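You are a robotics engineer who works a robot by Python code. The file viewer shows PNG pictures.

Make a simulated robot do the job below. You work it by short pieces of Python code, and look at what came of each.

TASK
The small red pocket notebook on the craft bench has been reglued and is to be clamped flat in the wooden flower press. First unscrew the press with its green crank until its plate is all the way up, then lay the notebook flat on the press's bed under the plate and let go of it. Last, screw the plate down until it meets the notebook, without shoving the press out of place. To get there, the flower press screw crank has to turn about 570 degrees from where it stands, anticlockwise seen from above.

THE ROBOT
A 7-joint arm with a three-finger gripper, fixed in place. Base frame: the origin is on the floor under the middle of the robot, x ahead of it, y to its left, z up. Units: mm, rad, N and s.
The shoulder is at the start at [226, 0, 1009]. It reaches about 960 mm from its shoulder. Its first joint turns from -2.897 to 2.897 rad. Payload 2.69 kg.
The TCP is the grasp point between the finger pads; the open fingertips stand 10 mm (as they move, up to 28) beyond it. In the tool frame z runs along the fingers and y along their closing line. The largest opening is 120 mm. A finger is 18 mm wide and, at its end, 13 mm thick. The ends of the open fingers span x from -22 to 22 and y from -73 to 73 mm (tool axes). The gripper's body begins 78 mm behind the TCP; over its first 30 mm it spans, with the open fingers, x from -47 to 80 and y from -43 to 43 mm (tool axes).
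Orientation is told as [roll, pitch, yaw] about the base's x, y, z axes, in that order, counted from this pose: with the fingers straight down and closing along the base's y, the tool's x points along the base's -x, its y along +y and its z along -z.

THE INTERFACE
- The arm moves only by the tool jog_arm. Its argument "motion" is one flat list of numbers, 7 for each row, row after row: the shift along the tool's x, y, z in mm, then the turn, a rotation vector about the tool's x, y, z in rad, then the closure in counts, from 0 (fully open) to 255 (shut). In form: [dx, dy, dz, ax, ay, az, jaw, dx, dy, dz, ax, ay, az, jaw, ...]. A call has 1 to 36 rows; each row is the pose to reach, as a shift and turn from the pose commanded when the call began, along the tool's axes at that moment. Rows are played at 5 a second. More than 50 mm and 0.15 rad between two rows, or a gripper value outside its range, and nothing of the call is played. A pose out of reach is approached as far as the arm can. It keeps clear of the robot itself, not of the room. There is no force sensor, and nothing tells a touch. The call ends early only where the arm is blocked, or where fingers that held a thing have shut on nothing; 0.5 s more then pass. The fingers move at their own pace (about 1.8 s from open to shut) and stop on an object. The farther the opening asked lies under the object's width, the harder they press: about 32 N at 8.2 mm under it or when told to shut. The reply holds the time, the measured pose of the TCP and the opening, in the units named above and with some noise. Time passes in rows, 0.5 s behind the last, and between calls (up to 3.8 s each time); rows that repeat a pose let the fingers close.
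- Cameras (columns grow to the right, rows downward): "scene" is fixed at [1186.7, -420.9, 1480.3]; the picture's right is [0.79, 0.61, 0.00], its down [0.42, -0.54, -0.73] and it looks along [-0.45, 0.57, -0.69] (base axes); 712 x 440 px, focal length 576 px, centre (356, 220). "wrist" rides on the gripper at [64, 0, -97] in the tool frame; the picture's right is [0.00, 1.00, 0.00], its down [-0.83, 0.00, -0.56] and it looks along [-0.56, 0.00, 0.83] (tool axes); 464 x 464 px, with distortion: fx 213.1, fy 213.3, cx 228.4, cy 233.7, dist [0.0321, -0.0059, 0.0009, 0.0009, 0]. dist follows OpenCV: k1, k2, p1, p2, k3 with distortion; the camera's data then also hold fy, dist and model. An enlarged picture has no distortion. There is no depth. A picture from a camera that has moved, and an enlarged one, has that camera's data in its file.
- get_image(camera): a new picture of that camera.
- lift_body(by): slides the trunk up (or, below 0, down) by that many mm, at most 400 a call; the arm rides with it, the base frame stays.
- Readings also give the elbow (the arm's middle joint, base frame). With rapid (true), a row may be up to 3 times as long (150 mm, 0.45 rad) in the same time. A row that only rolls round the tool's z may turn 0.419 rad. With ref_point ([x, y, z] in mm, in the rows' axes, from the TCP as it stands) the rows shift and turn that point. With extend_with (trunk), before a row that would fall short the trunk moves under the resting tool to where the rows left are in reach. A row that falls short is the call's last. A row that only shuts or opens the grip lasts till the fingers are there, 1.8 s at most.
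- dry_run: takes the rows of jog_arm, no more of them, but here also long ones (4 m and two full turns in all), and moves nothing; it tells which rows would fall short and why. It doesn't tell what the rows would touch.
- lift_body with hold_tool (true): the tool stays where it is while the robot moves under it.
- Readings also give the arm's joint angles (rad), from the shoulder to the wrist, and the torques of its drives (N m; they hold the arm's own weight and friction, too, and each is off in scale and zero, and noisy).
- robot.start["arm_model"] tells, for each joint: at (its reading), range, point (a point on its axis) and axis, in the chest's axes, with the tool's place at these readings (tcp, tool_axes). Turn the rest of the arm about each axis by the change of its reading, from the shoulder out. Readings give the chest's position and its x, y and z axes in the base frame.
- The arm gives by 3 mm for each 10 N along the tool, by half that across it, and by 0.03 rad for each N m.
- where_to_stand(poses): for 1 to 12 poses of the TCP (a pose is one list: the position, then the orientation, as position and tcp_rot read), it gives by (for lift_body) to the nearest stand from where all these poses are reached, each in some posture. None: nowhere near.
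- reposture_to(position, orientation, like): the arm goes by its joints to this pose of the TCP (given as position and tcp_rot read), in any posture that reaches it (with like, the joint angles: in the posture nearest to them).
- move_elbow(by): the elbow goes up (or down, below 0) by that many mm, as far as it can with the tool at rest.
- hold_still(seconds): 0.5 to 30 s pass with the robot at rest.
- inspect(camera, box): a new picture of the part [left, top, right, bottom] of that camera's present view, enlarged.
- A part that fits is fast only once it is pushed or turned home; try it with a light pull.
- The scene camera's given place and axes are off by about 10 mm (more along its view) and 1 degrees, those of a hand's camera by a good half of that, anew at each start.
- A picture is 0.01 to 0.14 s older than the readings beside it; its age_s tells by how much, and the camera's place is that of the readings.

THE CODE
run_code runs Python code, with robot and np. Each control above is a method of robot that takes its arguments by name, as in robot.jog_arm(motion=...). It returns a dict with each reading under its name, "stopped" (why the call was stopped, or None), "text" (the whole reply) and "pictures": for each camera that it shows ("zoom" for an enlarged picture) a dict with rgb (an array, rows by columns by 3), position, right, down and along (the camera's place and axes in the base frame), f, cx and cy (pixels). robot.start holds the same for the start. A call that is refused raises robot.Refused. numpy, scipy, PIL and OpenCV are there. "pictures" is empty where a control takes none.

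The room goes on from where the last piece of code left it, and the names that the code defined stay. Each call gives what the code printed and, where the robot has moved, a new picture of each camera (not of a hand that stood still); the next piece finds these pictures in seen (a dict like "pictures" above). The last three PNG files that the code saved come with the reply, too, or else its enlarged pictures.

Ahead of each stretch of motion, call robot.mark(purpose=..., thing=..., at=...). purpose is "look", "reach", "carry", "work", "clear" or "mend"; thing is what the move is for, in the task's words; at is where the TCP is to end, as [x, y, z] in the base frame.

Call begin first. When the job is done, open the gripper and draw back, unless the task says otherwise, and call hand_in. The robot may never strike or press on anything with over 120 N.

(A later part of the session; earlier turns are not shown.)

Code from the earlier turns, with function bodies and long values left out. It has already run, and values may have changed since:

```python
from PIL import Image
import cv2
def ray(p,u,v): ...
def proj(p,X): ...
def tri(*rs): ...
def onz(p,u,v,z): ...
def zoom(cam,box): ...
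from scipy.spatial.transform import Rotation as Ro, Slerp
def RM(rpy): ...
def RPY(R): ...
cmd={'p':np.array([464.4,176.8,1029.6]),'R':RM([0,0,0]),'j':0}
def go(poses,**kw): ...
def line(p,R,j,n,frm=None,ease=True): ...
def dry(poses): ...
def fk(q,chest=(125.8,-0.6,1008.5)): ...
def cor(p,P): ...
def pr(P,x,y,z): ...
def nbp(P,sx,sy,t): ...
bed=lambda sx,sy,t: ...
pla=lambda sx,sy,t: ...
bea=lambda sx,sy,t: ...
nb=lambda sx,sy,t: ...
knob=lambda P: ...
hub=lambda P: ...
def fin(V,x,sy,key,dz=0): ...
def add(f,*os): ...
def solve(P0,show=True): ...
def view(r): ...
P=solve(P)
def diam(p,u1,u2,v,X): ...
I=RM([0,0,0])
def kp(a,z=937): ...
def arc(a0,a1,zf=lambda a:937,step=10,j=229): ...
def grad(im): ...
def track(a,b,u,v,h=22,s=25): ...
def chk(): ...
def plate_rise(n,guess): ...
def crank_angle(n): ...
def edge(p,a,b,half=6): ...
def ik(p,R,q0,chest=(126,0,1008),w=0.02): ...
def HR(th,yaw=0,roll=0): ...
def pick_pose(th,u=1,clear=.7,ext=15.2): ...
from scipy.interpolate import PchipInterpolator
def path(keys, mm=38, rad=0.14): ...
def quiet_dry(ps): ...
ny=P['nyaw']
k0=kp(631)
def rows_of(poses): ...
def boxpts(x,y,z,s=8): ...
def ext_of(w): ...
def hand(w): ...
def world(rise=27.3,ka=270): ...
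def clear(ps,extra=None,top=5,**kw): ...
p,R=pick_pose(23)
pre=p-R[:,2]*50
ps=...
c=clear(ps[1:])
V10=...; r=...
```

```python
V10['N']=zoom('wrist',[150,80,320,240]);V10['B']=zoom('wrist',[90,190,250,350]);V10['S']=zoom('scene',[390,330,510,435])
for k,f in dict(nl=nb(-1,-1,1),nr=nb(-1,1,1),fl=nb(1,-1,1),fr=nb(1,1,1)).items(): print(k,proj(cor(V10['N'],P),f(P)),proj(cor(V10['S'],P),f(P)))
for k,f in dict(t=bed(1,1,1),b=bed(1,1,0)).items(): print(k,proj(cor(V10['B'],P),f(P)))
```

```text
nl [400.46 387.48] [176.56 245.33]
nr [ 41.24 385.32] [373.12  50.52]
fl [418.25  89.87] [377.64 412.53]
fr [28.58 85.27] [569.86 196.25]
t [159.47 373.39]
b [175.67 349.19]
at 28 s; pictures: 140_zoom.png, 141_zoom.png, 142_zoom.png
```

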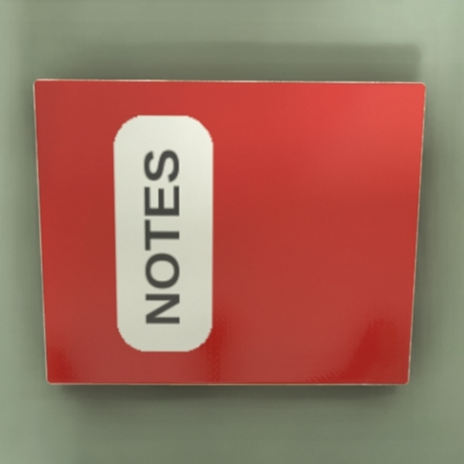

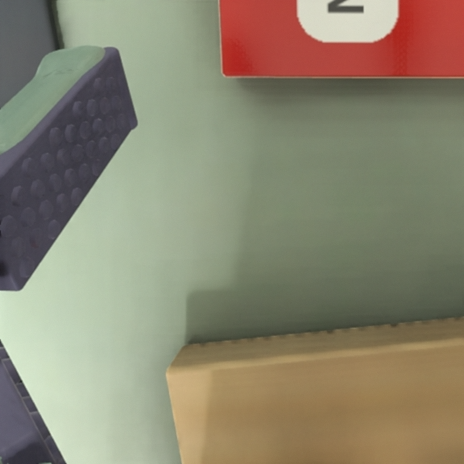

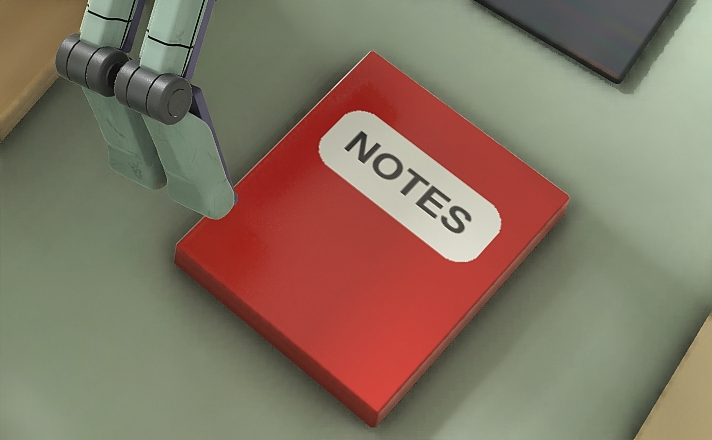

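```python
N,Bb,Sb=V10['N'],V10['B'],V10['S']
add(nb(-1,-1,1),(N,409,385),(Sb,176,245));add(nb(-1,1,1),(N,47,384),(Sb,372,50));add(nb(1,-1,1),(N,427,83),(Sb,377,411));add(nb(1,1,1),(N,33,79),(Sb,571,196))
add(nb(-1,-1,0),(Sb,174,262));add(nb(1,-1,0),(Sb,373,428));add(bed(1,1,1),(Bb,166,371));add(bed(1,1,0),(Bb,184,344))
Pold=dict(P);P=solve(P)
for uv in [(409,385),(47,384),(427,83),(33,79)]:
    X=onz(cor(N,P),*uv,P['zb']+P['nt']);print(X,RM(r['tcp_rot']).T@(X-r['position']))
for th in (21.5,22,23):
    p,R=pick_pose(th,u=0,clear=.5);print(p);clear([(p,R,23)]);quiet_dry([(p,R,0)])
```

```text
px=859.7±0.2, py=-0.379±0.2, pyaw=-0.0003718±0.001, zb=740.8±1.4, zbed=755.1±1.4, bx=69.5±0.2, by=99.6±0.3, plx=59.4±0.2, ply=74.7±0.2, zpl=794.6±1.3, plt=11.5±0.7, bmx=24.7±0.2, bmy=99.7±0.2, zbm=889.3±1.1, bmt=18.5±0.6, kx=898.8±0.3, ky=22.1±0.3, kz=931.4±1.2, hz=900.8±1.3, nx=1051.2±0.4, ny=11.2±0.2, nyaw=-0.1068±0.002, nhx=42.1±0.2, nhy=54.7±0.2, nt=10.7±0.6, f120=9.0±1.0, f107=14.9±1.0, inset=0.3154±0.2, w0=-2.1±0.2, w1=1.7±0.6, w2=-3.0±0.9, w3=0.005182±0.001, w4=0.003457±0.0009, w5=-0.001018±0.001, s0=2.0±2.2, s1=6.2±2.3, s2=-5.7±1.3, s3=-0.002871±0.003, s4=0.0158±0.003, s5=-0.01467±0.001, f42=27.1±1.0
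rms 2.132322732871954 [((310, 61), np.float64(5.8)), ((184, 344), np.float64(5.6)), ((339, 184), np.float64(5.0)), ((91, 170), np.float64(4.2)), ((131, 28), np.float64(4.2)), ((72, 65), np.float64(4.1))]
[1003.51  -39.39  751.49] [-21.12  58.04  55.13]
[1014.75   69.5   751.49] [-21.29 -51.42  54.94]
[1087.38  -48.11  751.49] [55.97 57.92 89.28]
[1099.     60.94  751.49] [ 56.13 -51.75  89.24]
[1024.12   14.08  763.51]
[(('f2', 'bench'), (0.7, 0)), (('f1', 'bench'), (5.5, 0)), (('body', 'plate'), (25.1, 0)), (('wrist', 'beam'), (34.5, 0)), (('body', 'beam'), (36.7, 0))]
every row is in reach
[1023.93   14.1   763.64]
[(('f2', 'bench'), (0.7, 0)), (('f1', 'bench'), (5.6, 0)), (('body', 'plate'), (24.1, 0)), (('wrist', 'beam'), (32.9, 0)), (('body', 'beam'), (35.4, 0))]
every row is in reach
[1023.54   14.14  763.89]
[(('f2', 'bench'), (0.7, 0)), (('f1', 'bench'), (5.8, 0)), (('body', 'plate'), (22.2, 0)), (('wrist', 'beam'), (29.8, 0)), (('body', 'beam'), (32.9, 0))]
every row is in reach
at 28 s; pictures: scene, wrist
```

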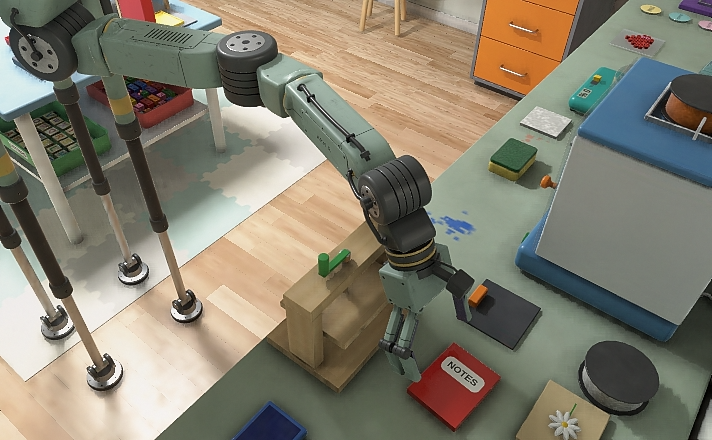

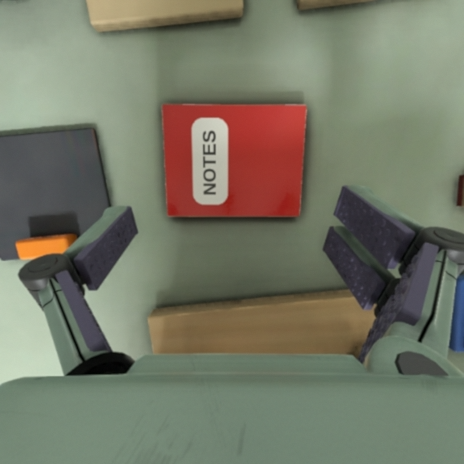

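```python
TH=21.5;ny=P['nyaw']
p,R=pick_pose(TH,u=0,clear=.3,ext=14.1);p=p+[-0.3,-0.7,-0.5];print(p)
ps=line(p,R,0,5);quiet_dry(ps)
robot.mark(purpose='reach',thing='red pocket notebook',at=list(p))
r=go(ps);V11=view(r);V11['S']=zoom('scene',[380,315,510,435]);V11['L']=zoom('wrist',[80,160,190,270]);V11['R']=zoom('wrist',[290,160,410,280])
```

```text
[1024.22   13.34  761.79]
every row is in reach
t: 29.5
position: [1026.1, 12.1, 764.0]
tcp_rot: [0.001, 0.375, 3.034]
opening: 117.3
joint angles: [-0.286, 1.548, 1.632, 0.511, -1.566, -1.148, 3.012]
joint torques: [-0.26, 23.95, -5.62, -0.84, 0.11, 0.67, -0.03]
elbow: [581.3, 70.4, 997.9]
joints allow a turn about the tool's z of: [0.0, -5.934]
trunk travel left (down, up): [-586.0, 27.0]
chest position: [125.6, 0.2, 1008.9]
chest axes: [[1.0, 0.0, 0.0001], [0.0, 1.0, 0.0], [-0.0001, 0.0, 1.0]]
stopped None err [ 1.88 -1.24  2.21]
at 29 s; pictures: scene, wrist, 151_zoom.png, 152_zoom.png, 153_zoom.png
```

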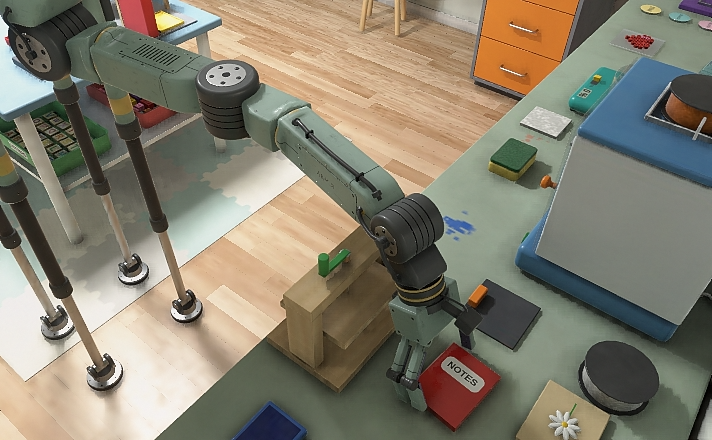

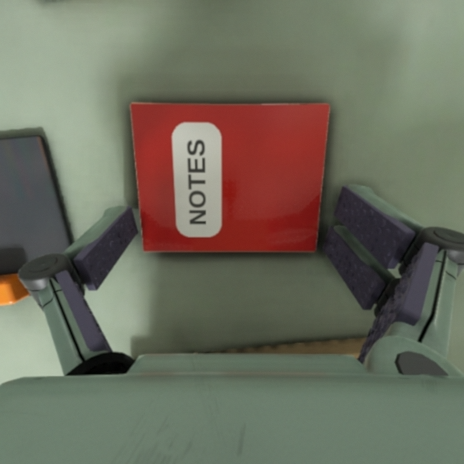

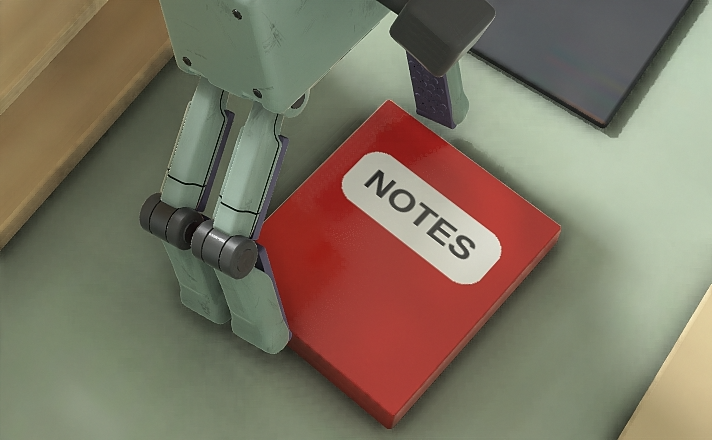

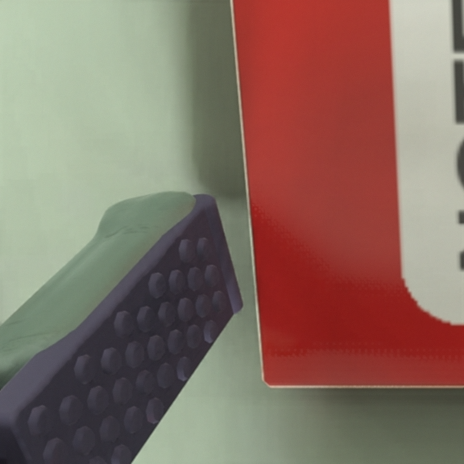

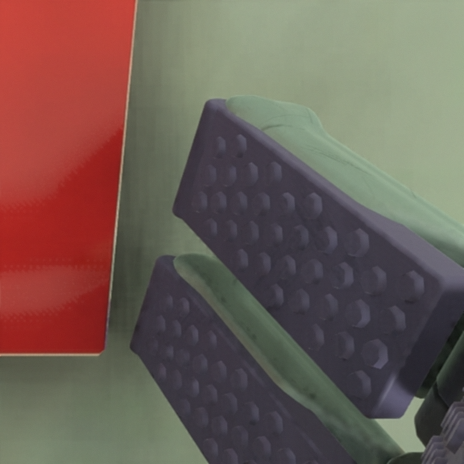

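```python
L,Rr=V11['L'],V11['R'];Rm=RM(r['tcp_rot']);pm=np.array(r['position'])
for PP in (P,Pold):
    a=onz(cor(L,PP),263,387,751.5);b=onz(cor(Rr,PP),105,355,751.5);o=cor(L,PP)['position'];k=109.4/np.linalg.norm(a-b)
    a=o+(a-o)*k;b=o+(b-o)*k;print('nb corners',a,b,Rm.T@(a-pm),Rm.T@(b-pm))
    for Q,uv,y in [(L,(214,197),-59),(L,(243,309),-59),(Rr,(206,100),59),(Rr,(172,212),59),(Rr,(158,256),59),(Rr,(130,348),59)]:
        o,d=ray(cor(Q,PP),*uv);o=Rm.T@(o-pm);d=Rm.T@d;X=o+d*(y-o[1])/d[1];print(X,pm+Rm@X)
p2=cmd['p']+[-1.2,1.0,-2.2];quiet_dry([(p2,R,0)])
```

```text
nb corners [1013.9    69.27  751.16] [1002.64  -39.55  751.16] [-21.7  -55.53   5.2 ] [-21.24  53.87   5.5 ]
[  6.05 -59.    12.81] [1042.72   69.64  754.24]
[-12.51 -59.    12.47] [1025.43   71.5   747.76]
[21.32 59.    8.42] [1042.53  -49.03  764.03]
[ 3.89 59.    8.16] [1026.31  -47.27  757.89]
[-3.88 59.    8.22] [1019.15  -46.5   754.99]
[-21.7   59.     7.99] [1002.58  -44.71  748.67]
nb corners [1014.44   69.06  750.08] [1002.99  -39.74  750.08] [-21.57 -55.39   6.41] [-21.29  54.01   6.63]
[  5.98 -59.    14.34] [1043.21   69.58  752.8 ]
[-12.61 -59.    14.02] [1025.9    71.45  746.28]
[21.42 59.    9.26] [1042.93  -49.07  763.29]
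[ 4.02 59.    9.  ] [1026.73  -47.32  757.15]
[-3.73 59.    9.06] [1019.59  -46.55  754.26]
[-21.53  59.     8.83] [1003.04  -44.76  747.96]
every row is in reach
at 29 s; pictures: scene, wrist
```

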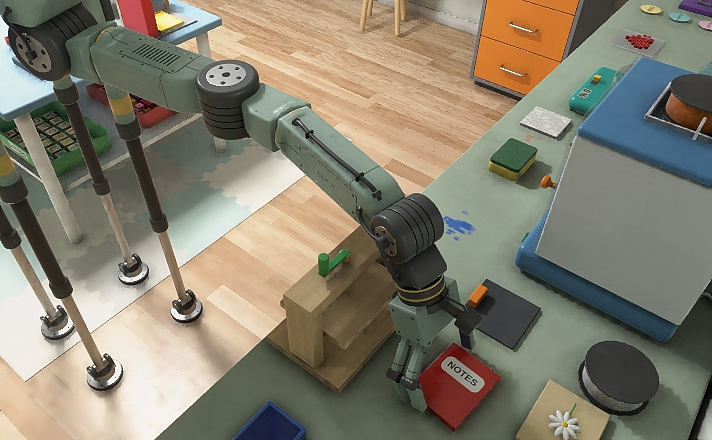

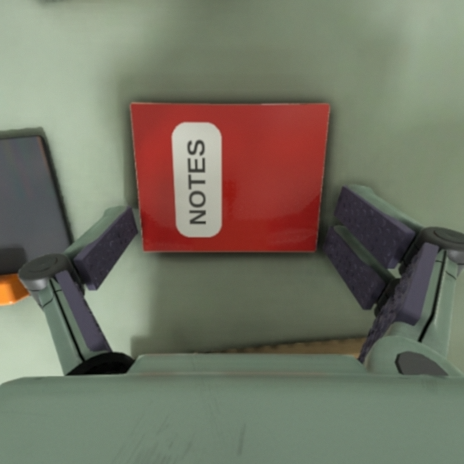

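```python
p2=cmd['p']+[-1.0,1.3,-3.0]
robot.mark(purpose='reach',thing='red pocket notebook',at=list(p2))
r=go([(p2,R,0),(p2,R,44)]);V12=view(r);V12['S']=zoom('scene',[380,315,510,435]);V12['L']=zoom('wrist',[80,160,190,270]);V12['R']=zoom('wrist',[290,160,410,280])
```

```text
t: 30.3
position: [1024.1, 13.4, 762.3]
tcp_rot: [0.003, 0.375, 3.034]
opening: 109.9
joint angles: [-0.291, 1.543, 1.628, 0.515, -1.562, -1.147, 3.014]
joint torques: [-0.32, 21.86, -4.9, -1.74, 0.56, 0.59, 0.06]
elbow: [583.5, 69.8, 998.6]
joints allow a turn about the tool's z of: [0.0, -5.934]
trunk travel left (down, up): [-586.0, 27.0]
chest position: [125.3, 0.1, 1009.0]
chest axes: [[1.0, 0.0, 0.0005], [0.0, 1.0, 0.0001], [-0.0005, -0.0001, 1.0]]
stopped None err [ 0.88 -1.24  3.51]
at 30 s; pictures: scene, wrist, 160_zoom.png, 161_zoom.png, 162_zoom.png
```

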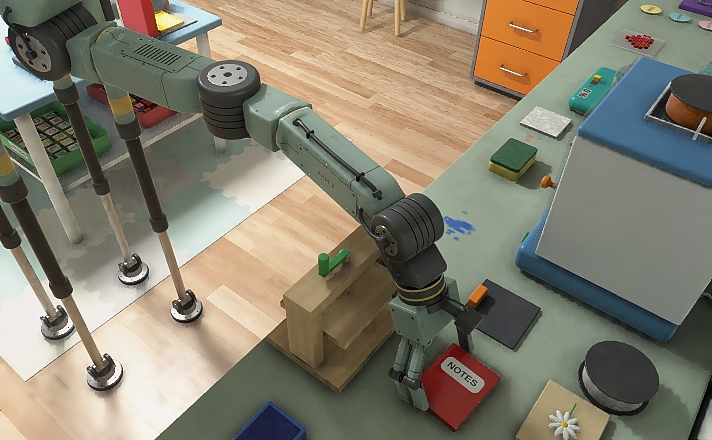

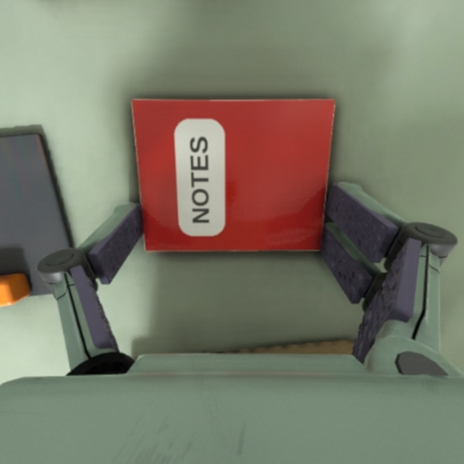

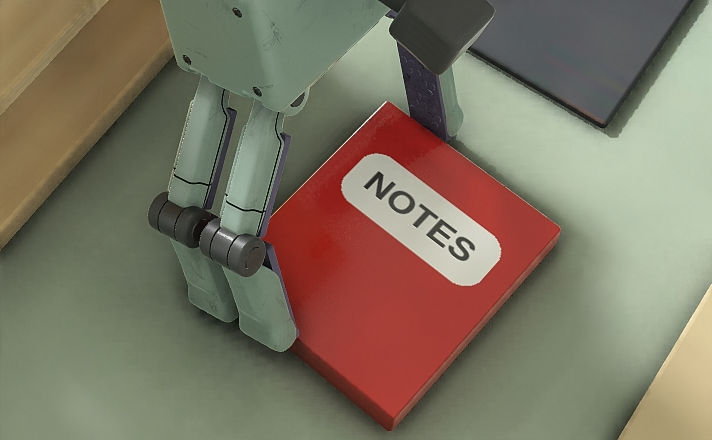

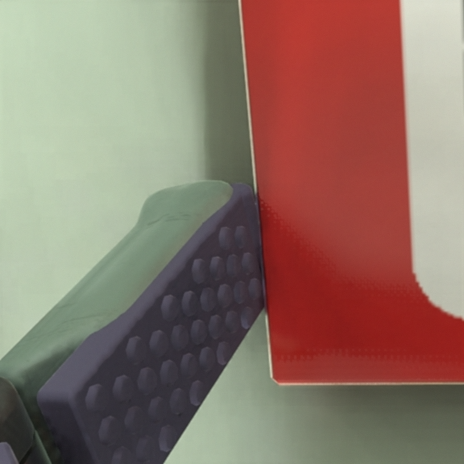

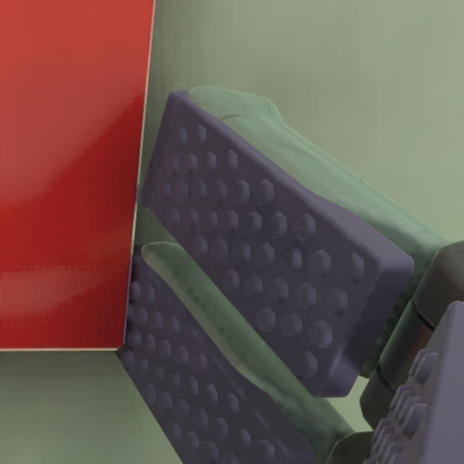

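```python
GZ=762.3-P['zb']   # TCP above the notebook's underside
robot.mark(purpose='carry',thing='red pocket notebook',at=[778,0,P['zbed']+GZ])
ps=path([[*cmd['p'],TH,ny,180,44],[1020,14,785,TH,ny*.9,180,44],[1005,13,850,TH,ny*.6,180,44]],mm=25)
clear(ps);r=go(ps);V13=view(r);V13['S']=zoom('scene',[380,260,560,435]);V13['N']=zoom('wrist',[115,60,355,300])
```

```text
[(('f2', 'bench'), (4.2, 0)), (('f1', 'bench'), (8.9, 0)), (('body', 'plate'), (25.7, 0)), (('body', 'beam'), (34.9, 0)), (('wrist', 'beam'), (35.2, 0))]
t: 31.8
position: [1004.8, 11.7, 849.3]
tcp_rot: [0.003, 0.373, 3.076]
opening: 109.9
joint angles: [-0.401, 1.681, 1.62, 0.75, -1.576, -1.262, 2.843]
joint torques: [-0.3, 23.74, -7.62, -1.88, 0.39, 0.93, 0.02]
elbow: [569.0, 106.6, 1049.6]
joints allow a turn about the tool's z of: [0.175, -5.76]
trunk travel left (down, up): [-586.0, 27.0]
chest position: [125.8, 0.2, 1008.5]
chest axes: [[1.0, 0.0, -0.0002], [0.0, 1.0, 0.0], [0.0002, 0.0, 1.0]]
stopped None err [-0.2 -1.3 -0.7]
at 32 s; pictures: scene, wrist, 167_zoom.png, 168_zoom.png
```

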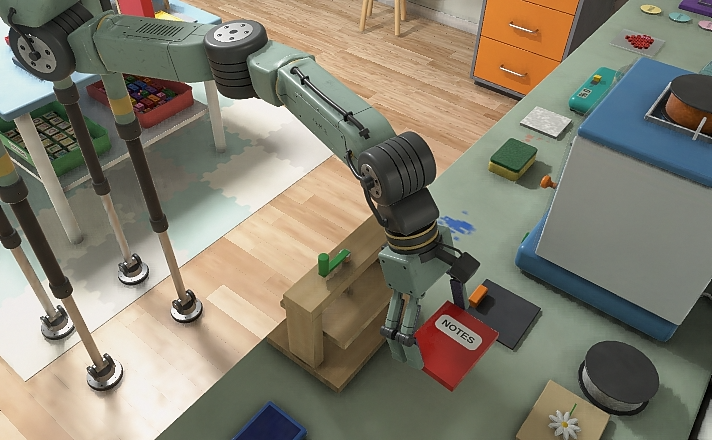

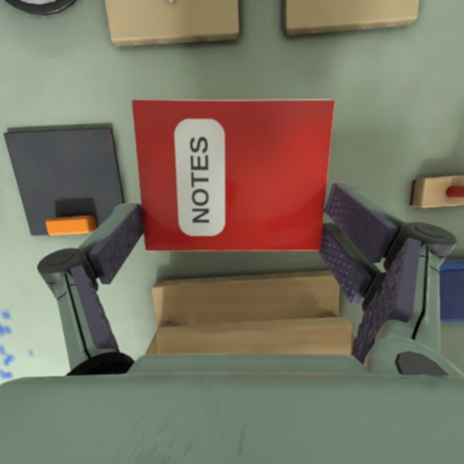

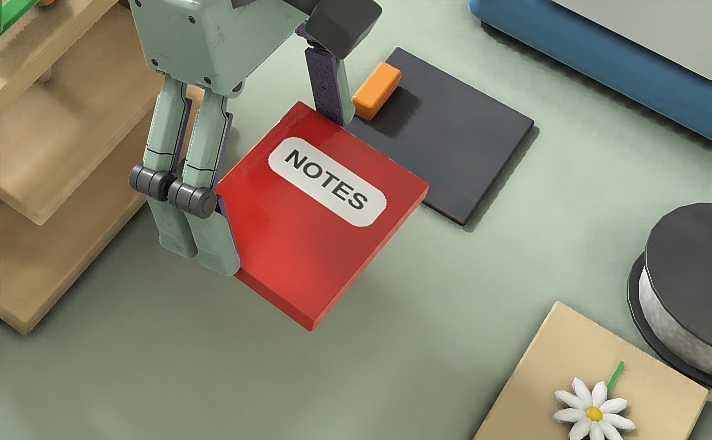

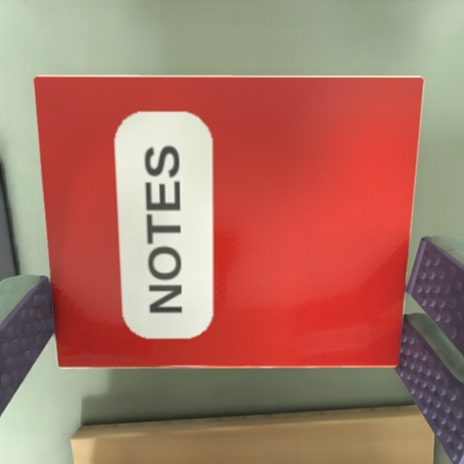

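```python
Rg=HR(TH,0,180)
NB=(boxpts((-16,69),(-55,55),(-GZ,-GZ+11),6))@Rg   # notebook in tool axes
ZP=P['zbed']+GZ
ps=path([[*cmd['p'],TH,ny*.6,180,44],[985,10,940,TH,ny*.3,180,44],[920,6,982,TH,0,180,44],[790,2,982,TH,0,180,44],[722,0,920,TH,0,180,44],[702,0,840,TH,0,180,44],[712,0,ZP+16,TH,0,180,44]],mm=32)
c=clear(ps,extra=NB);quiet_dry(ps);print(len(ps),max(np.linalg.norm(a-b[:,2]*235.4-[226,0,1008]) for a,b,_ in ps))
for x in (770,775,780,785): clear([(np.array([x,0,ZP+3]),Rg,22)],extra=NB)
if c>12:
    r=go(ps);V14=view(r);V14['S']=zoom('scene',[180,170,420,400]);V14['N']=zoom('wrist',[60,0,400,300])
```

```text
[(('nb', 'bed'), (18.2, 17)), (('f2', 'knob'), (26.3, 7)), (('nb', 'knob'), (26.5, 10)), (('nb', 'plate'), (27.0, 16)), (('nb', 'bench'), (30.3, 17))]
every row is in reach
18 696.7932085887569
[(('nb', 'bed'), (3.0, 0)), (('cam', 'beam'), (8.0, 0)), (('f1', 'bed'), (15.2, 0)), (('f2', 'bed'), (15.3, 0)), (('f2', 'plate'), (16.8, 0))]
[(('nb', 'bed'), (3.0, 0)), (('cam', 'beam'), (4.2, 0)), (('f2', 'plate'), (12.1, 0)), (('f1', 'bed'), (13.4, 0)), (('f2', 'bed'), (13.5, 0))]
[(('nb', 'bed'), (3.0, 0)), (('cam', 'beam'), (3.6, 0)), (('f2', 'plate'), (7.4, 0)), (('f1', 'bed'), (11.6, 0)), (('f2', 'bed'), (11.7, 0))]
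[(('cam', 'beam'), (0.7, 0)), (('f2', 'plate'), (2.4, 0)), (('nb', 'bed'), (3.0, 0)), (('cam', 'hub'), (9.1, 0)), (('f1', 'bed'), (9.7, 0))]
t: 35.8
position: [711.9, 0.4, 794.1]
tcp_rot: [0.001, 0.369, -3.137]
opening: 109.9
joint angles: [-1.075, 1.717, 1.632, 2.161, -1.319, -1.274, 1.99]
joint torques: [-0.31, 11.96, -11.02, -1.27, 0.89, 0.48, -0.04]
elbow: [426.4, 297.8, 1058.1]
joints allow a turn about the tool's z of: [1.047, -5.411]
trunk travel left (down, up): [-586.0, 27.0]
chest position: [125.5, 0.1, 1007.7]
chest axes: [[1.0, 0.0, -0.0001], [0.0, 1.0, 0.0], [0.0001, 0.0, 1.0]]
stopped None err [-0.1   0.4   1.45]
at 36 s; pictures: scene, wrist, 174_zoom.png, 175_zoom.png
```

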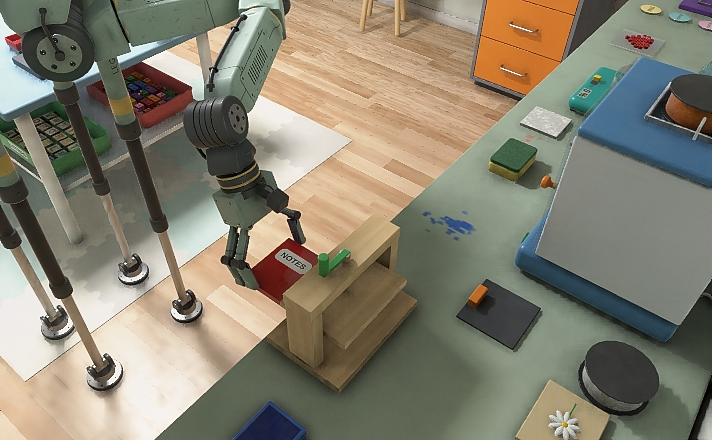

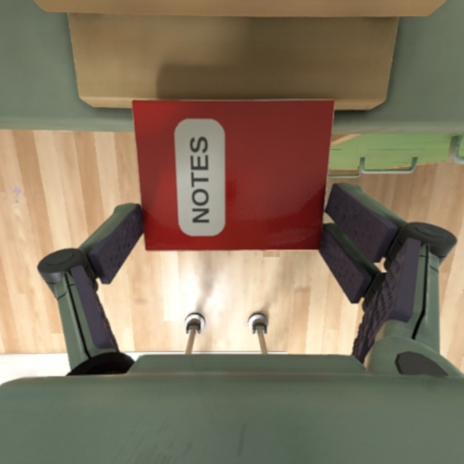

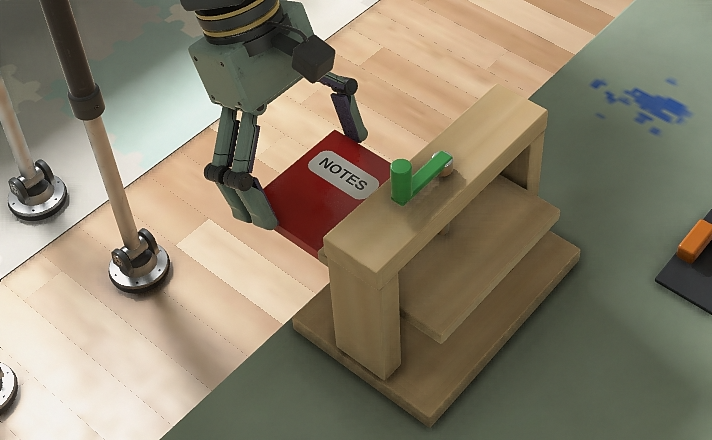

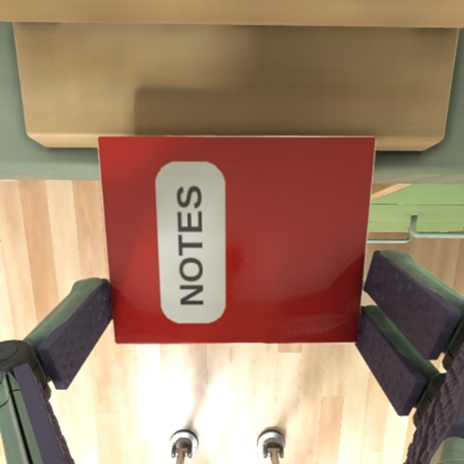

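```python
Sc=zoom('scene',[225,165,315,235]);q=cor(Sc,P);Rm=RM(r['tcp_rot']);pm=np.array(r['position'])
def draw(im,q,pm,Rm,h=12,f=2,b=22):
    al=np.array([-.56,0,.83]);dn=np.array([-.83,0,-.56]);c=np.array([64,0,-97.])
    C={(i,j,k):c+al*(f if i else -b)+dn*h*(2*j-1)+np.array([0,h*(2*k-1),0]) for i in (0,1) for j in (0,1) for k in (0,1)}
    for a in C:
        for b_ in C:
            if sum(abs(x-y) for x,y in zip(a,b_))==1: cv2.line(im,tuple(proj(q,pm+Rm@C[a]).astype(int)),tuple(proj(q,pm+Rm@C[b_]).astype(int)),(255,255,0),1)
    return im,C
im,C=draw(Sc['rgb'].copy(),q,pm,Rm);Image.fromarray(im).save('a.png');print([Rg@v for v in C.values()])
im,C=draw(V10['s']['rgb'].copy(),cor(V10['s'],P),np.array(V10['r']['position']),RM(V10['r']['tcp_rot']));Image.fromarray(im[240:330,400:510]).resize((660,540),Image.BICUBIC).save('b.png')
N=V14['N']
for f in (bed(-1,1,1),bed(-1,-1,1),bed(-1,1,0),bed(-1,-1,0)): print(proj(cor(N,P),f(P)))
print('bed',onz(cor(N,P),27,133,P['zbed']),onz(cor(N,P),444,137,P['zbed']),'bench edge',onz(cor(N,P),50,163,P['zb']))
for uv in [(98,136),(375,137),(115,344),(356,343)]: print(onz(cor(N,P),*uv,pm[2]-GZ+10.7)-pm)
```

```text
[array([ 40.5 ,  12.  , 132.61]), array([ 40.5 , -12.  , 132.61]), array([ 17.04,  12.  , 137.81]), array([ 17.04, -12.  , 137.81]), array([ 35.29,  12.  , 109.15]), array([ 35.29, -12.  , 109.15]), array([ 11.83,  12.  , 114.35]), array([ 11.83, -12.  , 114.35])]
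[ 26.69 136.53]
[443.7 141.4]
[ 44.96 147.33]
[424.44 151.68]
bed [791.78  98.94 755.15] [792.09 -99.84 755.15] bench edge [782.76  97.56 740.8 ]
[ 69.01  53.75 -10.8 ]
[ 69.76 -54.7  -10.8 ]
[-15.58  53.31 -10.8 ]
[-14.31 -55.5  -10.8 ]
at 36 s; pictures: a.png, b.png
```

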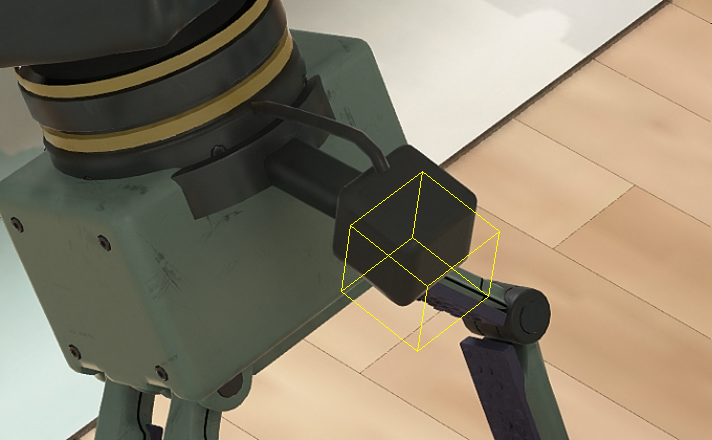

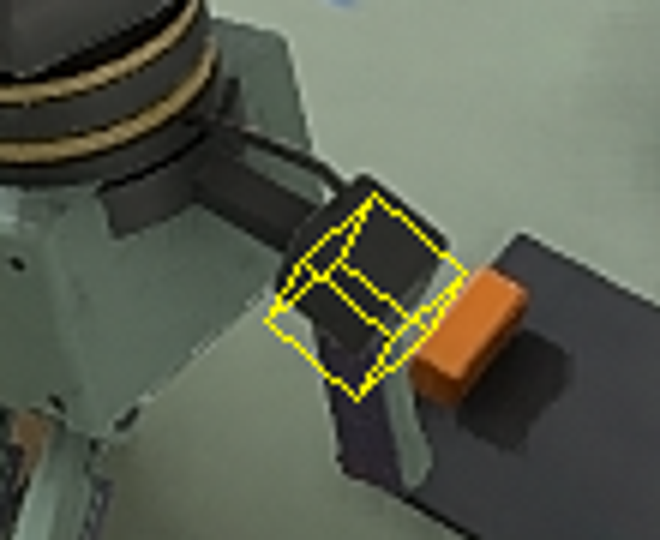

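```python
_h=hand
def hand(w):
    H=_h(w);H['cam']=boxpts((47,88),(-16,16),(-135,-95));return H
robot.mark(purpose='carry',thing='red pocket notebook',at=[781,0,ZP-1])
ps=path([[*cmd['p'],TH,0,180,44],[755,0.3,ZP+9,TH,-.005,180,44],[779,0.3,ZP+4,TH,-.008,180,44],[781,0.3,ZP-1.0,TH,-.008,180,44]],mm=12)
clear([(a,b,22) for a,b,_ in ps],extra=NB);quiet_dry(ps)
r=go(ps);V15=view(r);chk();V15['S']=zoom('scene',[240,230,400,370]);V15['N']=zoom('wrist',[60,0,400,300])
```

```text
[(('nb', 'bed'), (-1.0, 7)), (('f2', 'plate'), (6.8, 7)), (('f1', 'bed'), (7.3, 7)), (('f2', 'bed'), (7.7, 7)), (('cam', 'beam'), (9.8, 7))]
every row is in reach
t: 37.7
position: [782.0, 1.0, 777.6]
tcp_rot: [0.003, 0.38, 3.136]
opening: 109.9
joint angles: [-0.96, 1.667, 1.676, 1.925, -1.3, -1.229, 2.112]
joint torques: [-0.26, 12.57, -9.03, -0.66, 0.23, 0.5, 0.0]
elbow: [458.0, 274.3, 1038.6]
joints allow a turn about the tool's z of: [0.873, -5.585]
trunk travel left (down, up): [-586.0, 27.0]
chest position: [126.3, -0.7, 1009.6]
chest axes: [[1.0, 0.0, 0.0005], [0.0, 1.0, 0.0], [-0.0005, 0.0, 1.0]]
stopped None err [1.   0.7  1.95]
bed corner shift mm [0. 0.] 0.99
bed corner shift mm [0.27 0.22] 0.94
bed corner shift mm [0. 0.] 0.84
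at 38 s; pictures: scene, wrist, 182_zoom.png, 183_zoom.png, 184_zoom.png
```

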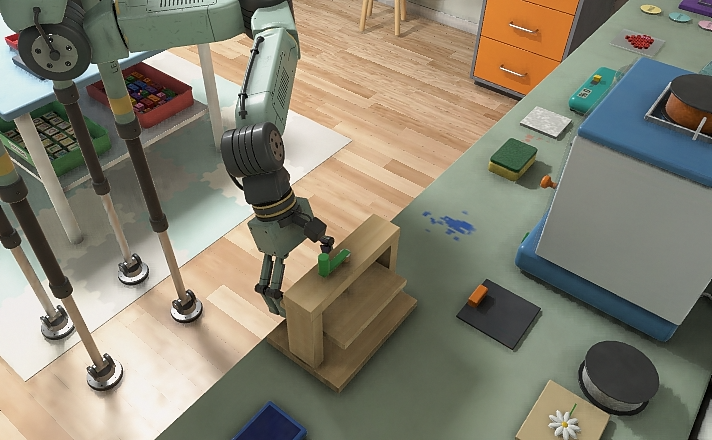

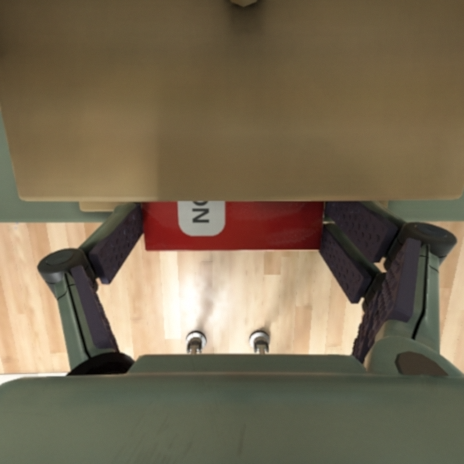

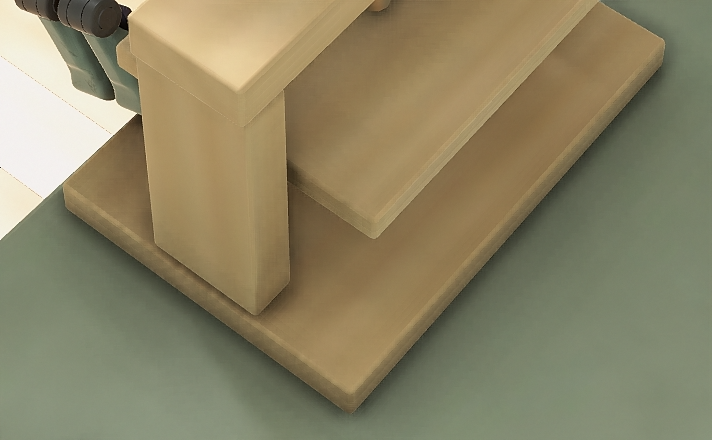

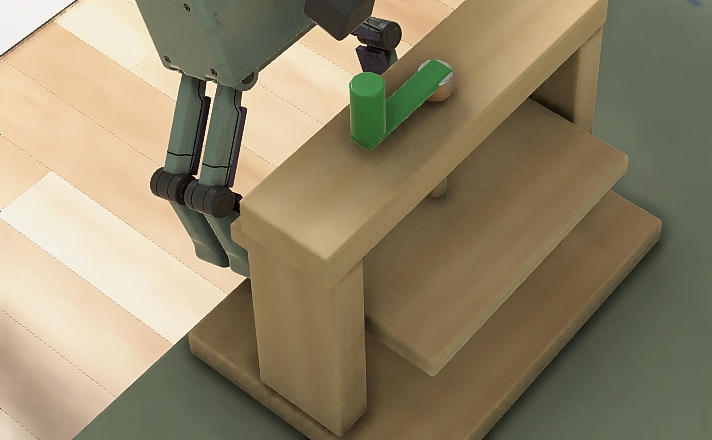

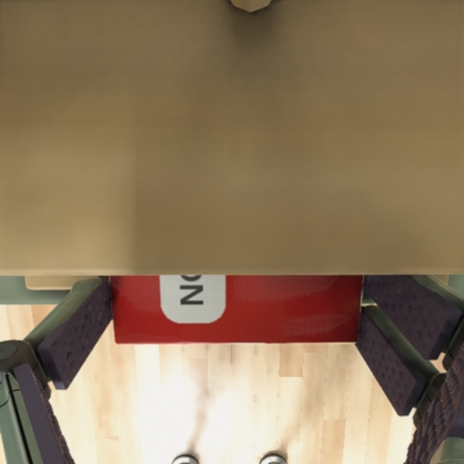

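```python
_w=world;NBX=809.3
def world(**kw):
    W=_w(**kw);W['bench']=((781,1400),(-900,900),(700,P['zb']));W['note']=((NBX-42.3,NBX+42.3),(-55,55),(P['zbed'],P['zbed']+11));return W
c0=cmd['p']
psA=[(c0,cmd['R'],0)]
psB=path([[*c0,TH,-.008,180,0],[756,0.3,790,TH+3,0,181,0],[732,0,798,40,0,208,110],[724,0,789,62,0,252,245],[733,0,779.5,70,0,270,255]],mm=18)
psC=line((794,0,779.5),HR(70,0,270),255,8,frm=psB[-1])
clear(psB,top=6);clear(psC,top=8);quiet_dry(psA+psB+psC);print(len(psB))
q=np.array(r['joint angles'])
for a,b,j in psB+psC: q,e=ik(a,b,q);print(q,round(e,3))
```

```text
[(('f2', 'note'), (4.7, 0)), (('f1', 'note'), (5.5, 0)), (('f2', 'plate'), (13.7, 0)), (('f1', 'bed'), (18.9, 0)), (('f2', 'bed'), (19.2, 0)), (('cam', 'beam'), (19.3, 0))]
[(('f2', 'note'), (-5.2, 7)), (('f2', 'bed'), (2.9, 4)), (('f1', 'note'), (4.1, 1)), (('prox', 'note'), (12.3, 7)), (('f1', 'plate'), (13.8, 7)), (('f1', 'bed'), (15.1, 3)), (('f2', 'bench'), (17.2, 3)), (('f1', 'bench'), (29.5, 7))]
every row is in reach
16
[-0.98  1.68  1.67  1.96 -1.3  -1.23  2.09] 0.0
[-1.01  1.69  1.66  2.04 -1.27 -1.23  2.05] 0.0
[-1.06  1.7   1.66  2.13 -1.18 -1.21  2.05] 0.0
[-1.09  1.72  1.68  2.2  -1.09 -1.18  2.1 ] 0.0
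[-1.11  1.73  1.71  2.25 -1.01 -1.15  2.15] 0.0
[-1.12  1.75  1.73  2.29 -0.91 -1.12  2.19] 0.0
[-1.13  1.76  1.77  2.33 -0.81 -1.11  2.23] 0.0
[-1.14  1.77  1.81  2.37 -0.7  -1.1   2.27] 0.0
[-1.14  1.78  1.85  2.4  -0.58 -1.1   2.31] 0.0
[-1.14  1.79  1.9   2.42 -0.46 -1.11  2.34] 0.0
[-1.13  1.8   1.95  2.44 -0.34 -1.12  2.38] 0.0
[-1.11  1.81  2.01  2.45 -0.23 -1.15  2.42] 0.0
[-1.09  1.81  2.07  2.45 -0.12 -1.18  2.46] 0.0
[-1.06  1.82  2.13  2.45 -0.02 -1.21  2.51] 0.0
[-1.02  1.82  2.19  2.43  0.08 -1.25  2.56] 0.0
[-1.    1.82  2.22  2.41  0.12 -1.27  2.59] 0.0
[-0.99  1.82  2.21  2.4   0.11 -1.26  2.59] 0.0
[-0.98  1.82  2.21  2.38  0.1  -1.25  2.59] 0.0
[-0.98  1.82  2.2   2.36  0.09 -1.23  2.59] 0.0
[-0.97  1.82  2.2   2.33  0.08 -1.21  2.59] 0.0
[-0.96  1.82  2.19  2.3   0.07 -1.19  2.59] 0.0
[-0.95  1.82  2.18  2.28  0.06 -1.17  2.59] 0.0
[-0.94  1.82  2.18  2.26  0.06 -1.16  2.59] 0.0
[-0.93  1.82  2.18  2.24  0.05 -1.15  2.6 ] 0.0
at 38 s; pictures: scene, wrist
```

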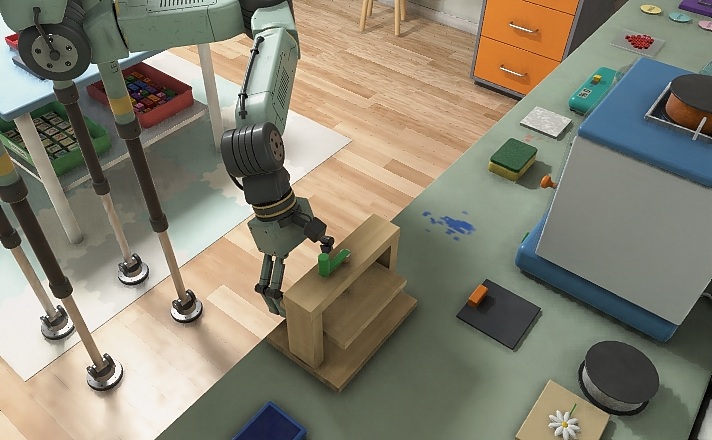

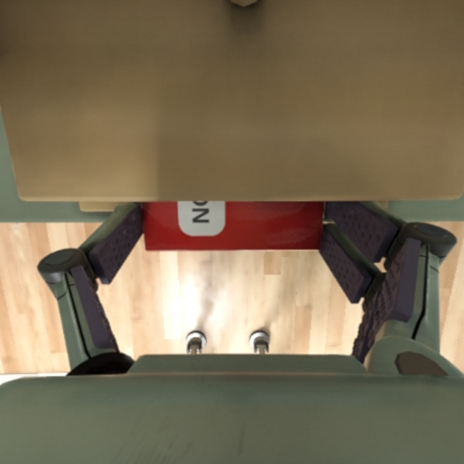

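```python
c=clear([(a,b,psB[max(i-4,0)][2]) for i,(a,b,_) in enumerate(psB)][2:])
if c>3:
    robot.mark(purpose='clear',thing='red pocket notebook',at=list(c0))
    r=go(psA)
    robot.mark(purpose='reach',thing='red pocket notebook',at=[733,0,779.5])
    r=go(psB);V16=view(r);V16['S']=zoom('scene',[180,230,380,390]);V16['N']=zoom('wrist',[100,20,360,280])
```

```text
[(('f2', 'note'), (9.8, 13)), (('f1', 'note'), (10.6, 13)), (('f1', 'plate'), (25.2, 6)), (('f2', 'bench'), (31.2, 13)), (('f2', 'bed'), (34.4, 13))]
t: 38.3
position: [782.1, 1.2, 776.4]
tcp_rot: [-0.005, 0.377, 3.133]
opening: 120.0
joint angles: [-0.955, 1.669, 1.679, 1.923, -1.299, -1.232, 2.112]
joint torques: [0.24, 14.88, -11.8, -1.2, 0.57, 0.45, -0.02]
elbow: [461.5, 271.8, 1038.8]
joints allow a turn about the tool's z of: [0.873, -5.585]
trunk travel left (down, up): [-586.0, 27.0]
chest position: [126.6, -0.7, 1009.3]
chest axes: [[1.0, 0.0, 0.0002], [0.0, 1.0, 0.0], [-0.0002, 0.0, 1.0]]
stopped None err [1.1  0.9  0.75]
t: 42.0
position: [734.2, 0.2, 779.7]
tcp_rot: [-1.218, 0.0, 1.565]
opening: 0.0
joint angles: [-0.983, 1.836, 2.232, 2.41, 0.119, -1.265, 2.566]
joint torques: [0.28, 12.0, -8.21, 0.29, 1.3, -0.7, 0.09]
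elbow: [444.1, 276.3, 1085.4]
joints allow a turn about the tool's z of: [0.873, -6.283]
trunk travel left (down, up): [-586.0, 27.0]
chest position: [126.2, -0.8, 1008.9]
chest axes: [[1.0, 0.0, 0.0], [0.0, 1.0, 0.0], [0.0, 0.0, 1.0]]
stopped None err [1.2 0.2 0.2]
at 42 s; pictures: scene, wrist, 192_zoom.png, 193_zoom.png
```

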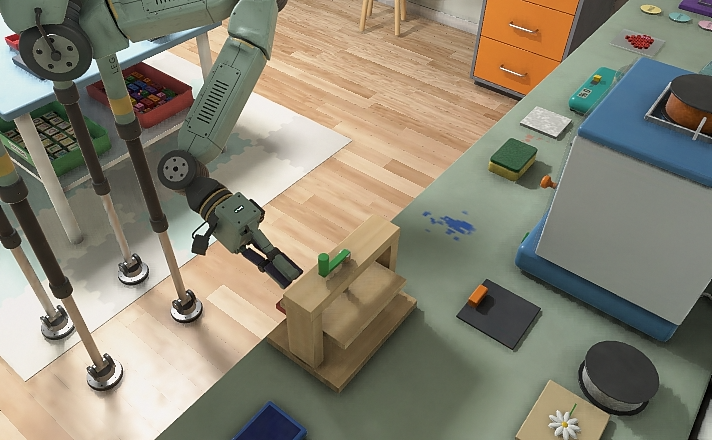

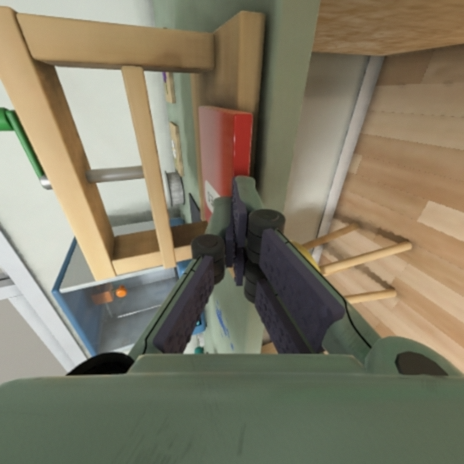

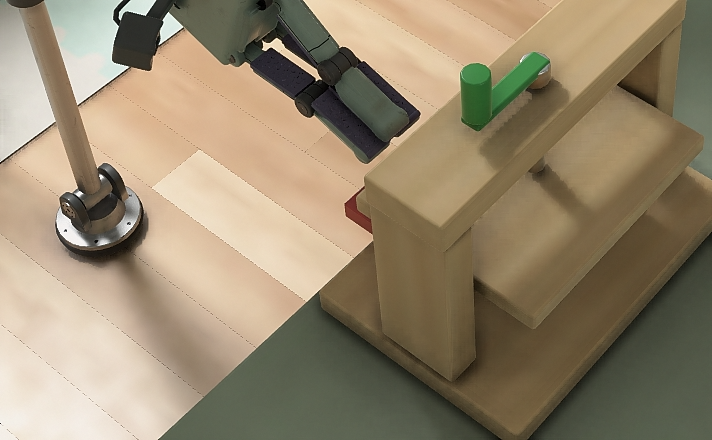

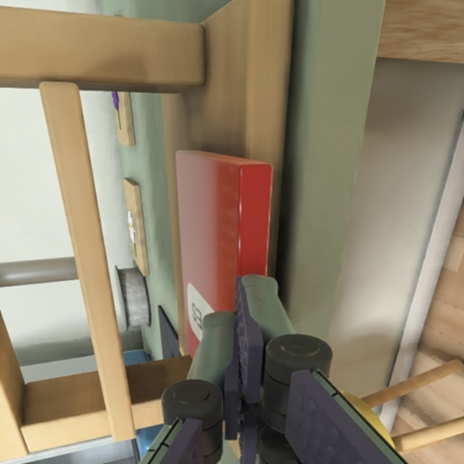

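```python
N=V16['N'];q=cor(N,P)
def onx(q,u,v,x): o,d=ray(q,u,v);return o+d*(x-o[0])/d[0]
print(q['position'])
print('nb near corner',tri(ray(q,240,165),ray(cor(V16['S'],P),344,204)),onx(q,240,165,767),onx(q,273,164,767),'far',onx(q,176,150,851.5))
print('bed top edge',onx(q,246,100,790.5),'bed bottom',onx(q,286,100,790.5),'plate bottom',onx(q,79,85,800.3),onx(q,134,436,800.3),'top',onx(q,39,83,800.3),onx(q,111,440,800.3))
Rm=RM(r['tcp_rot']);pm=np.array(r['position'])
for t in [(22,13,27),(22,0,27),(9,-13,27)]: print(pm+Rm@t,proj(q,pm+Rm@t))
V16['Z']=zoom('wrist',[185,95,285,195])
```

```text
[640.79 -63.77 817.33]
nb near corner (array([766.5 , -53.98, 767.54]), [0.1, 0.1]) [767.   -53.85 767.39] [767.   -53.91 756.14] far [851.5  -54.18 767.17]
bed top edge [790.5  -71.36 756.34] bed bottom [790.5  -71.69 741.18] plate bottom [800.3  -74.43 809.35] [800.3   71.79 810.92] top [800.3  -74.57 820.98] [800.3   71.02 822.48]
[754.92 -21.92 758.17] [276.62 275.48]
[759.41 -21.95 770.37] [238.02 275.16]
[763.98  -8.97 782.57] [200.66 310.81]
at 42 s; pictures: 195_zoom.png
```

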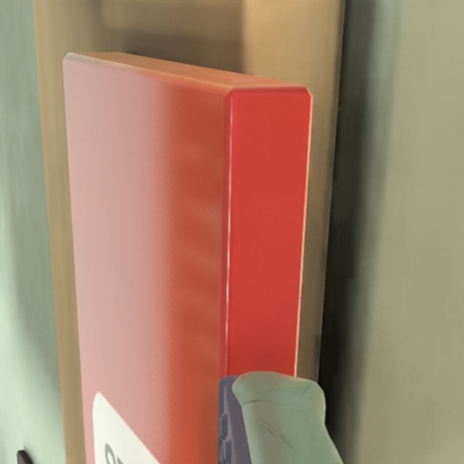

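```python
RB=HR(70,0,270)
robot.mark(purpose='work',thing='red pocket notebook',at=[793.5,0,781])
ps=path([[*cmd['p'],70,0,270,255],[745,0,781,70,0,270,255],[793.5,0,781,70,0,270,255]],mm=8)
r=go(ps);V17=view(r);V17['S']=chk();V17['N']=zoom('wrist',[60,0,340,280])
```

```text
t: 44.1
position: [795.2, -0.4, 780.4]
tcp_rot: [-1.218, 0.0, 1.566]
opening: 0.0
joint angles: [-0.925, 1.834, 2.187, 2.239, 0.049, -1.138, 2.578]
joint torques: [-0.37, 13.82, -9.19, -0.94, 1.4, -0.69, -0.02]
elbow: [462.7, 264.7, 1084.9]
joints allow a turn about the tool's z of: [0.873, -6.283]
trunk travel left (down, up): [-586.0, 27.0]
chest position: [126.2, -0.8, 1008.8]
chest axes: [[1.0, 0.0, 0.0], [0.0, 1.0, 0.0], [0.0, 0.0, 1.0]]
stopped None err [ 1.7 -0.4 -0.6]
bed corner shift mm [0. 0.] 0.99
bed corner shift mm [0.27 0.22] 0.94
bed corner shift mm [0. 0.] 0.91
at 44 s; pictures: scene, wrist, 199_zoom.png, 200_zoom.png
```

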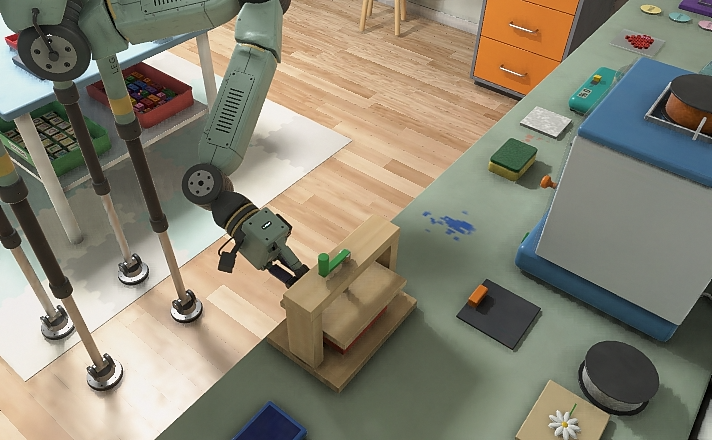

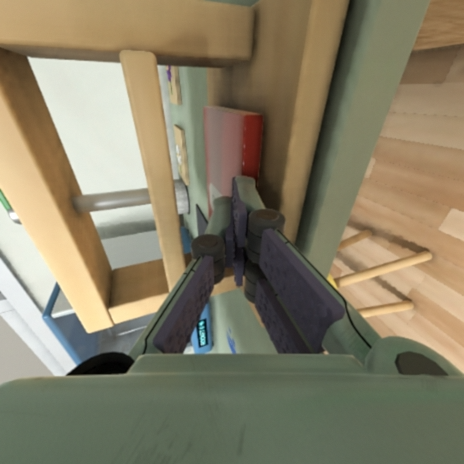

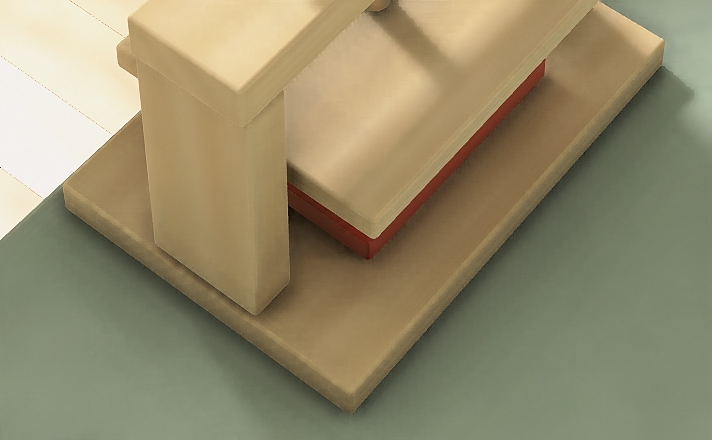

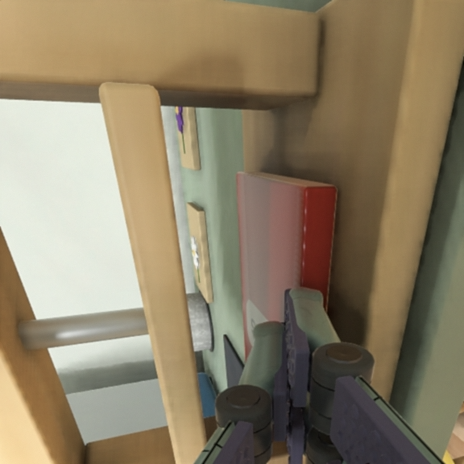

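```python
q=cor(V17['S'],P);a,b=onz(q,370,260,P['zbed']),onz(q,545,75,P['zbed']);print('far corners',a,b)
q=cor(V17['N'],P);print('near corner',onz(q,305,187,767.4),onx(q,305,187,819),onx(q,336,186,819),'plate bottom',onx(q,159,87,800.3),onx(q,205,440,800.3))
R180=HR(0,0,180)
ps1=path([[*cmd['p'],70,0,270,255],[755,0,790,70,0,270,255]],mm=22)
ps2=path([[755,0,790,70,0,270,255],[735,-5,830,60,0,258,240],[760,-22,930,30,0,220,185],[815,-38,980,8,0,190,165],[860.5,-44.2,974,0,0,180,165]],mm=32)
c=clear(ps2);clear(ps1)
quiet_dry(ps1+ps2+[(kp(a),R180,229) for a in range(270,-100,-40)])
if c>10 and abs(a[0]-902)<5 and abs(b[0]-902)<5:
    robot.mark(purpose='clear',thing='red pocket notebook',at=[755,0,790]);r=go(ps1)
    robot.mark(purpose='reach',thing='green crank of the flower press',at=[860.5,-44.2,937])
    r=go(ps2);V18=view(r);V18['S']=zoom('scene',[280,200,400,290]);V18['B']=zoom('wrist',[130,130,300,300]);V18['C']=chk()
```

```text
far corners [900.92 -53.6  755.15] [901.77  55.38 755.15]
near corner [817.51 -54.13 767.4 ] [819.   -54.01 766.73] [819.   -54.08 755.72] plate bottom [800.3  -74.61 809.42] [800.3   23.51 810.07]
[(('f2', 'note'), (9.8, 0)), (('f2', 'knob'), (19.1, 15)), (('f1', 'knob'), (20.6, 15)), (('f1', 'plate'), (22.0, 0)), (('f1', 'note'), (24.1, 0))]
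[(('f2', 'note'), (-4.3, 0)), (('f2', 'bed'), (6.7, 0)), (('f1', 'note'), (7.9, 0)), (('f1', 'plate'), (17.4, 0)), (('f1', 'bed'), (18.9, 0))]
every row is in reach
at 44 s; pictures: scene, wrist
```

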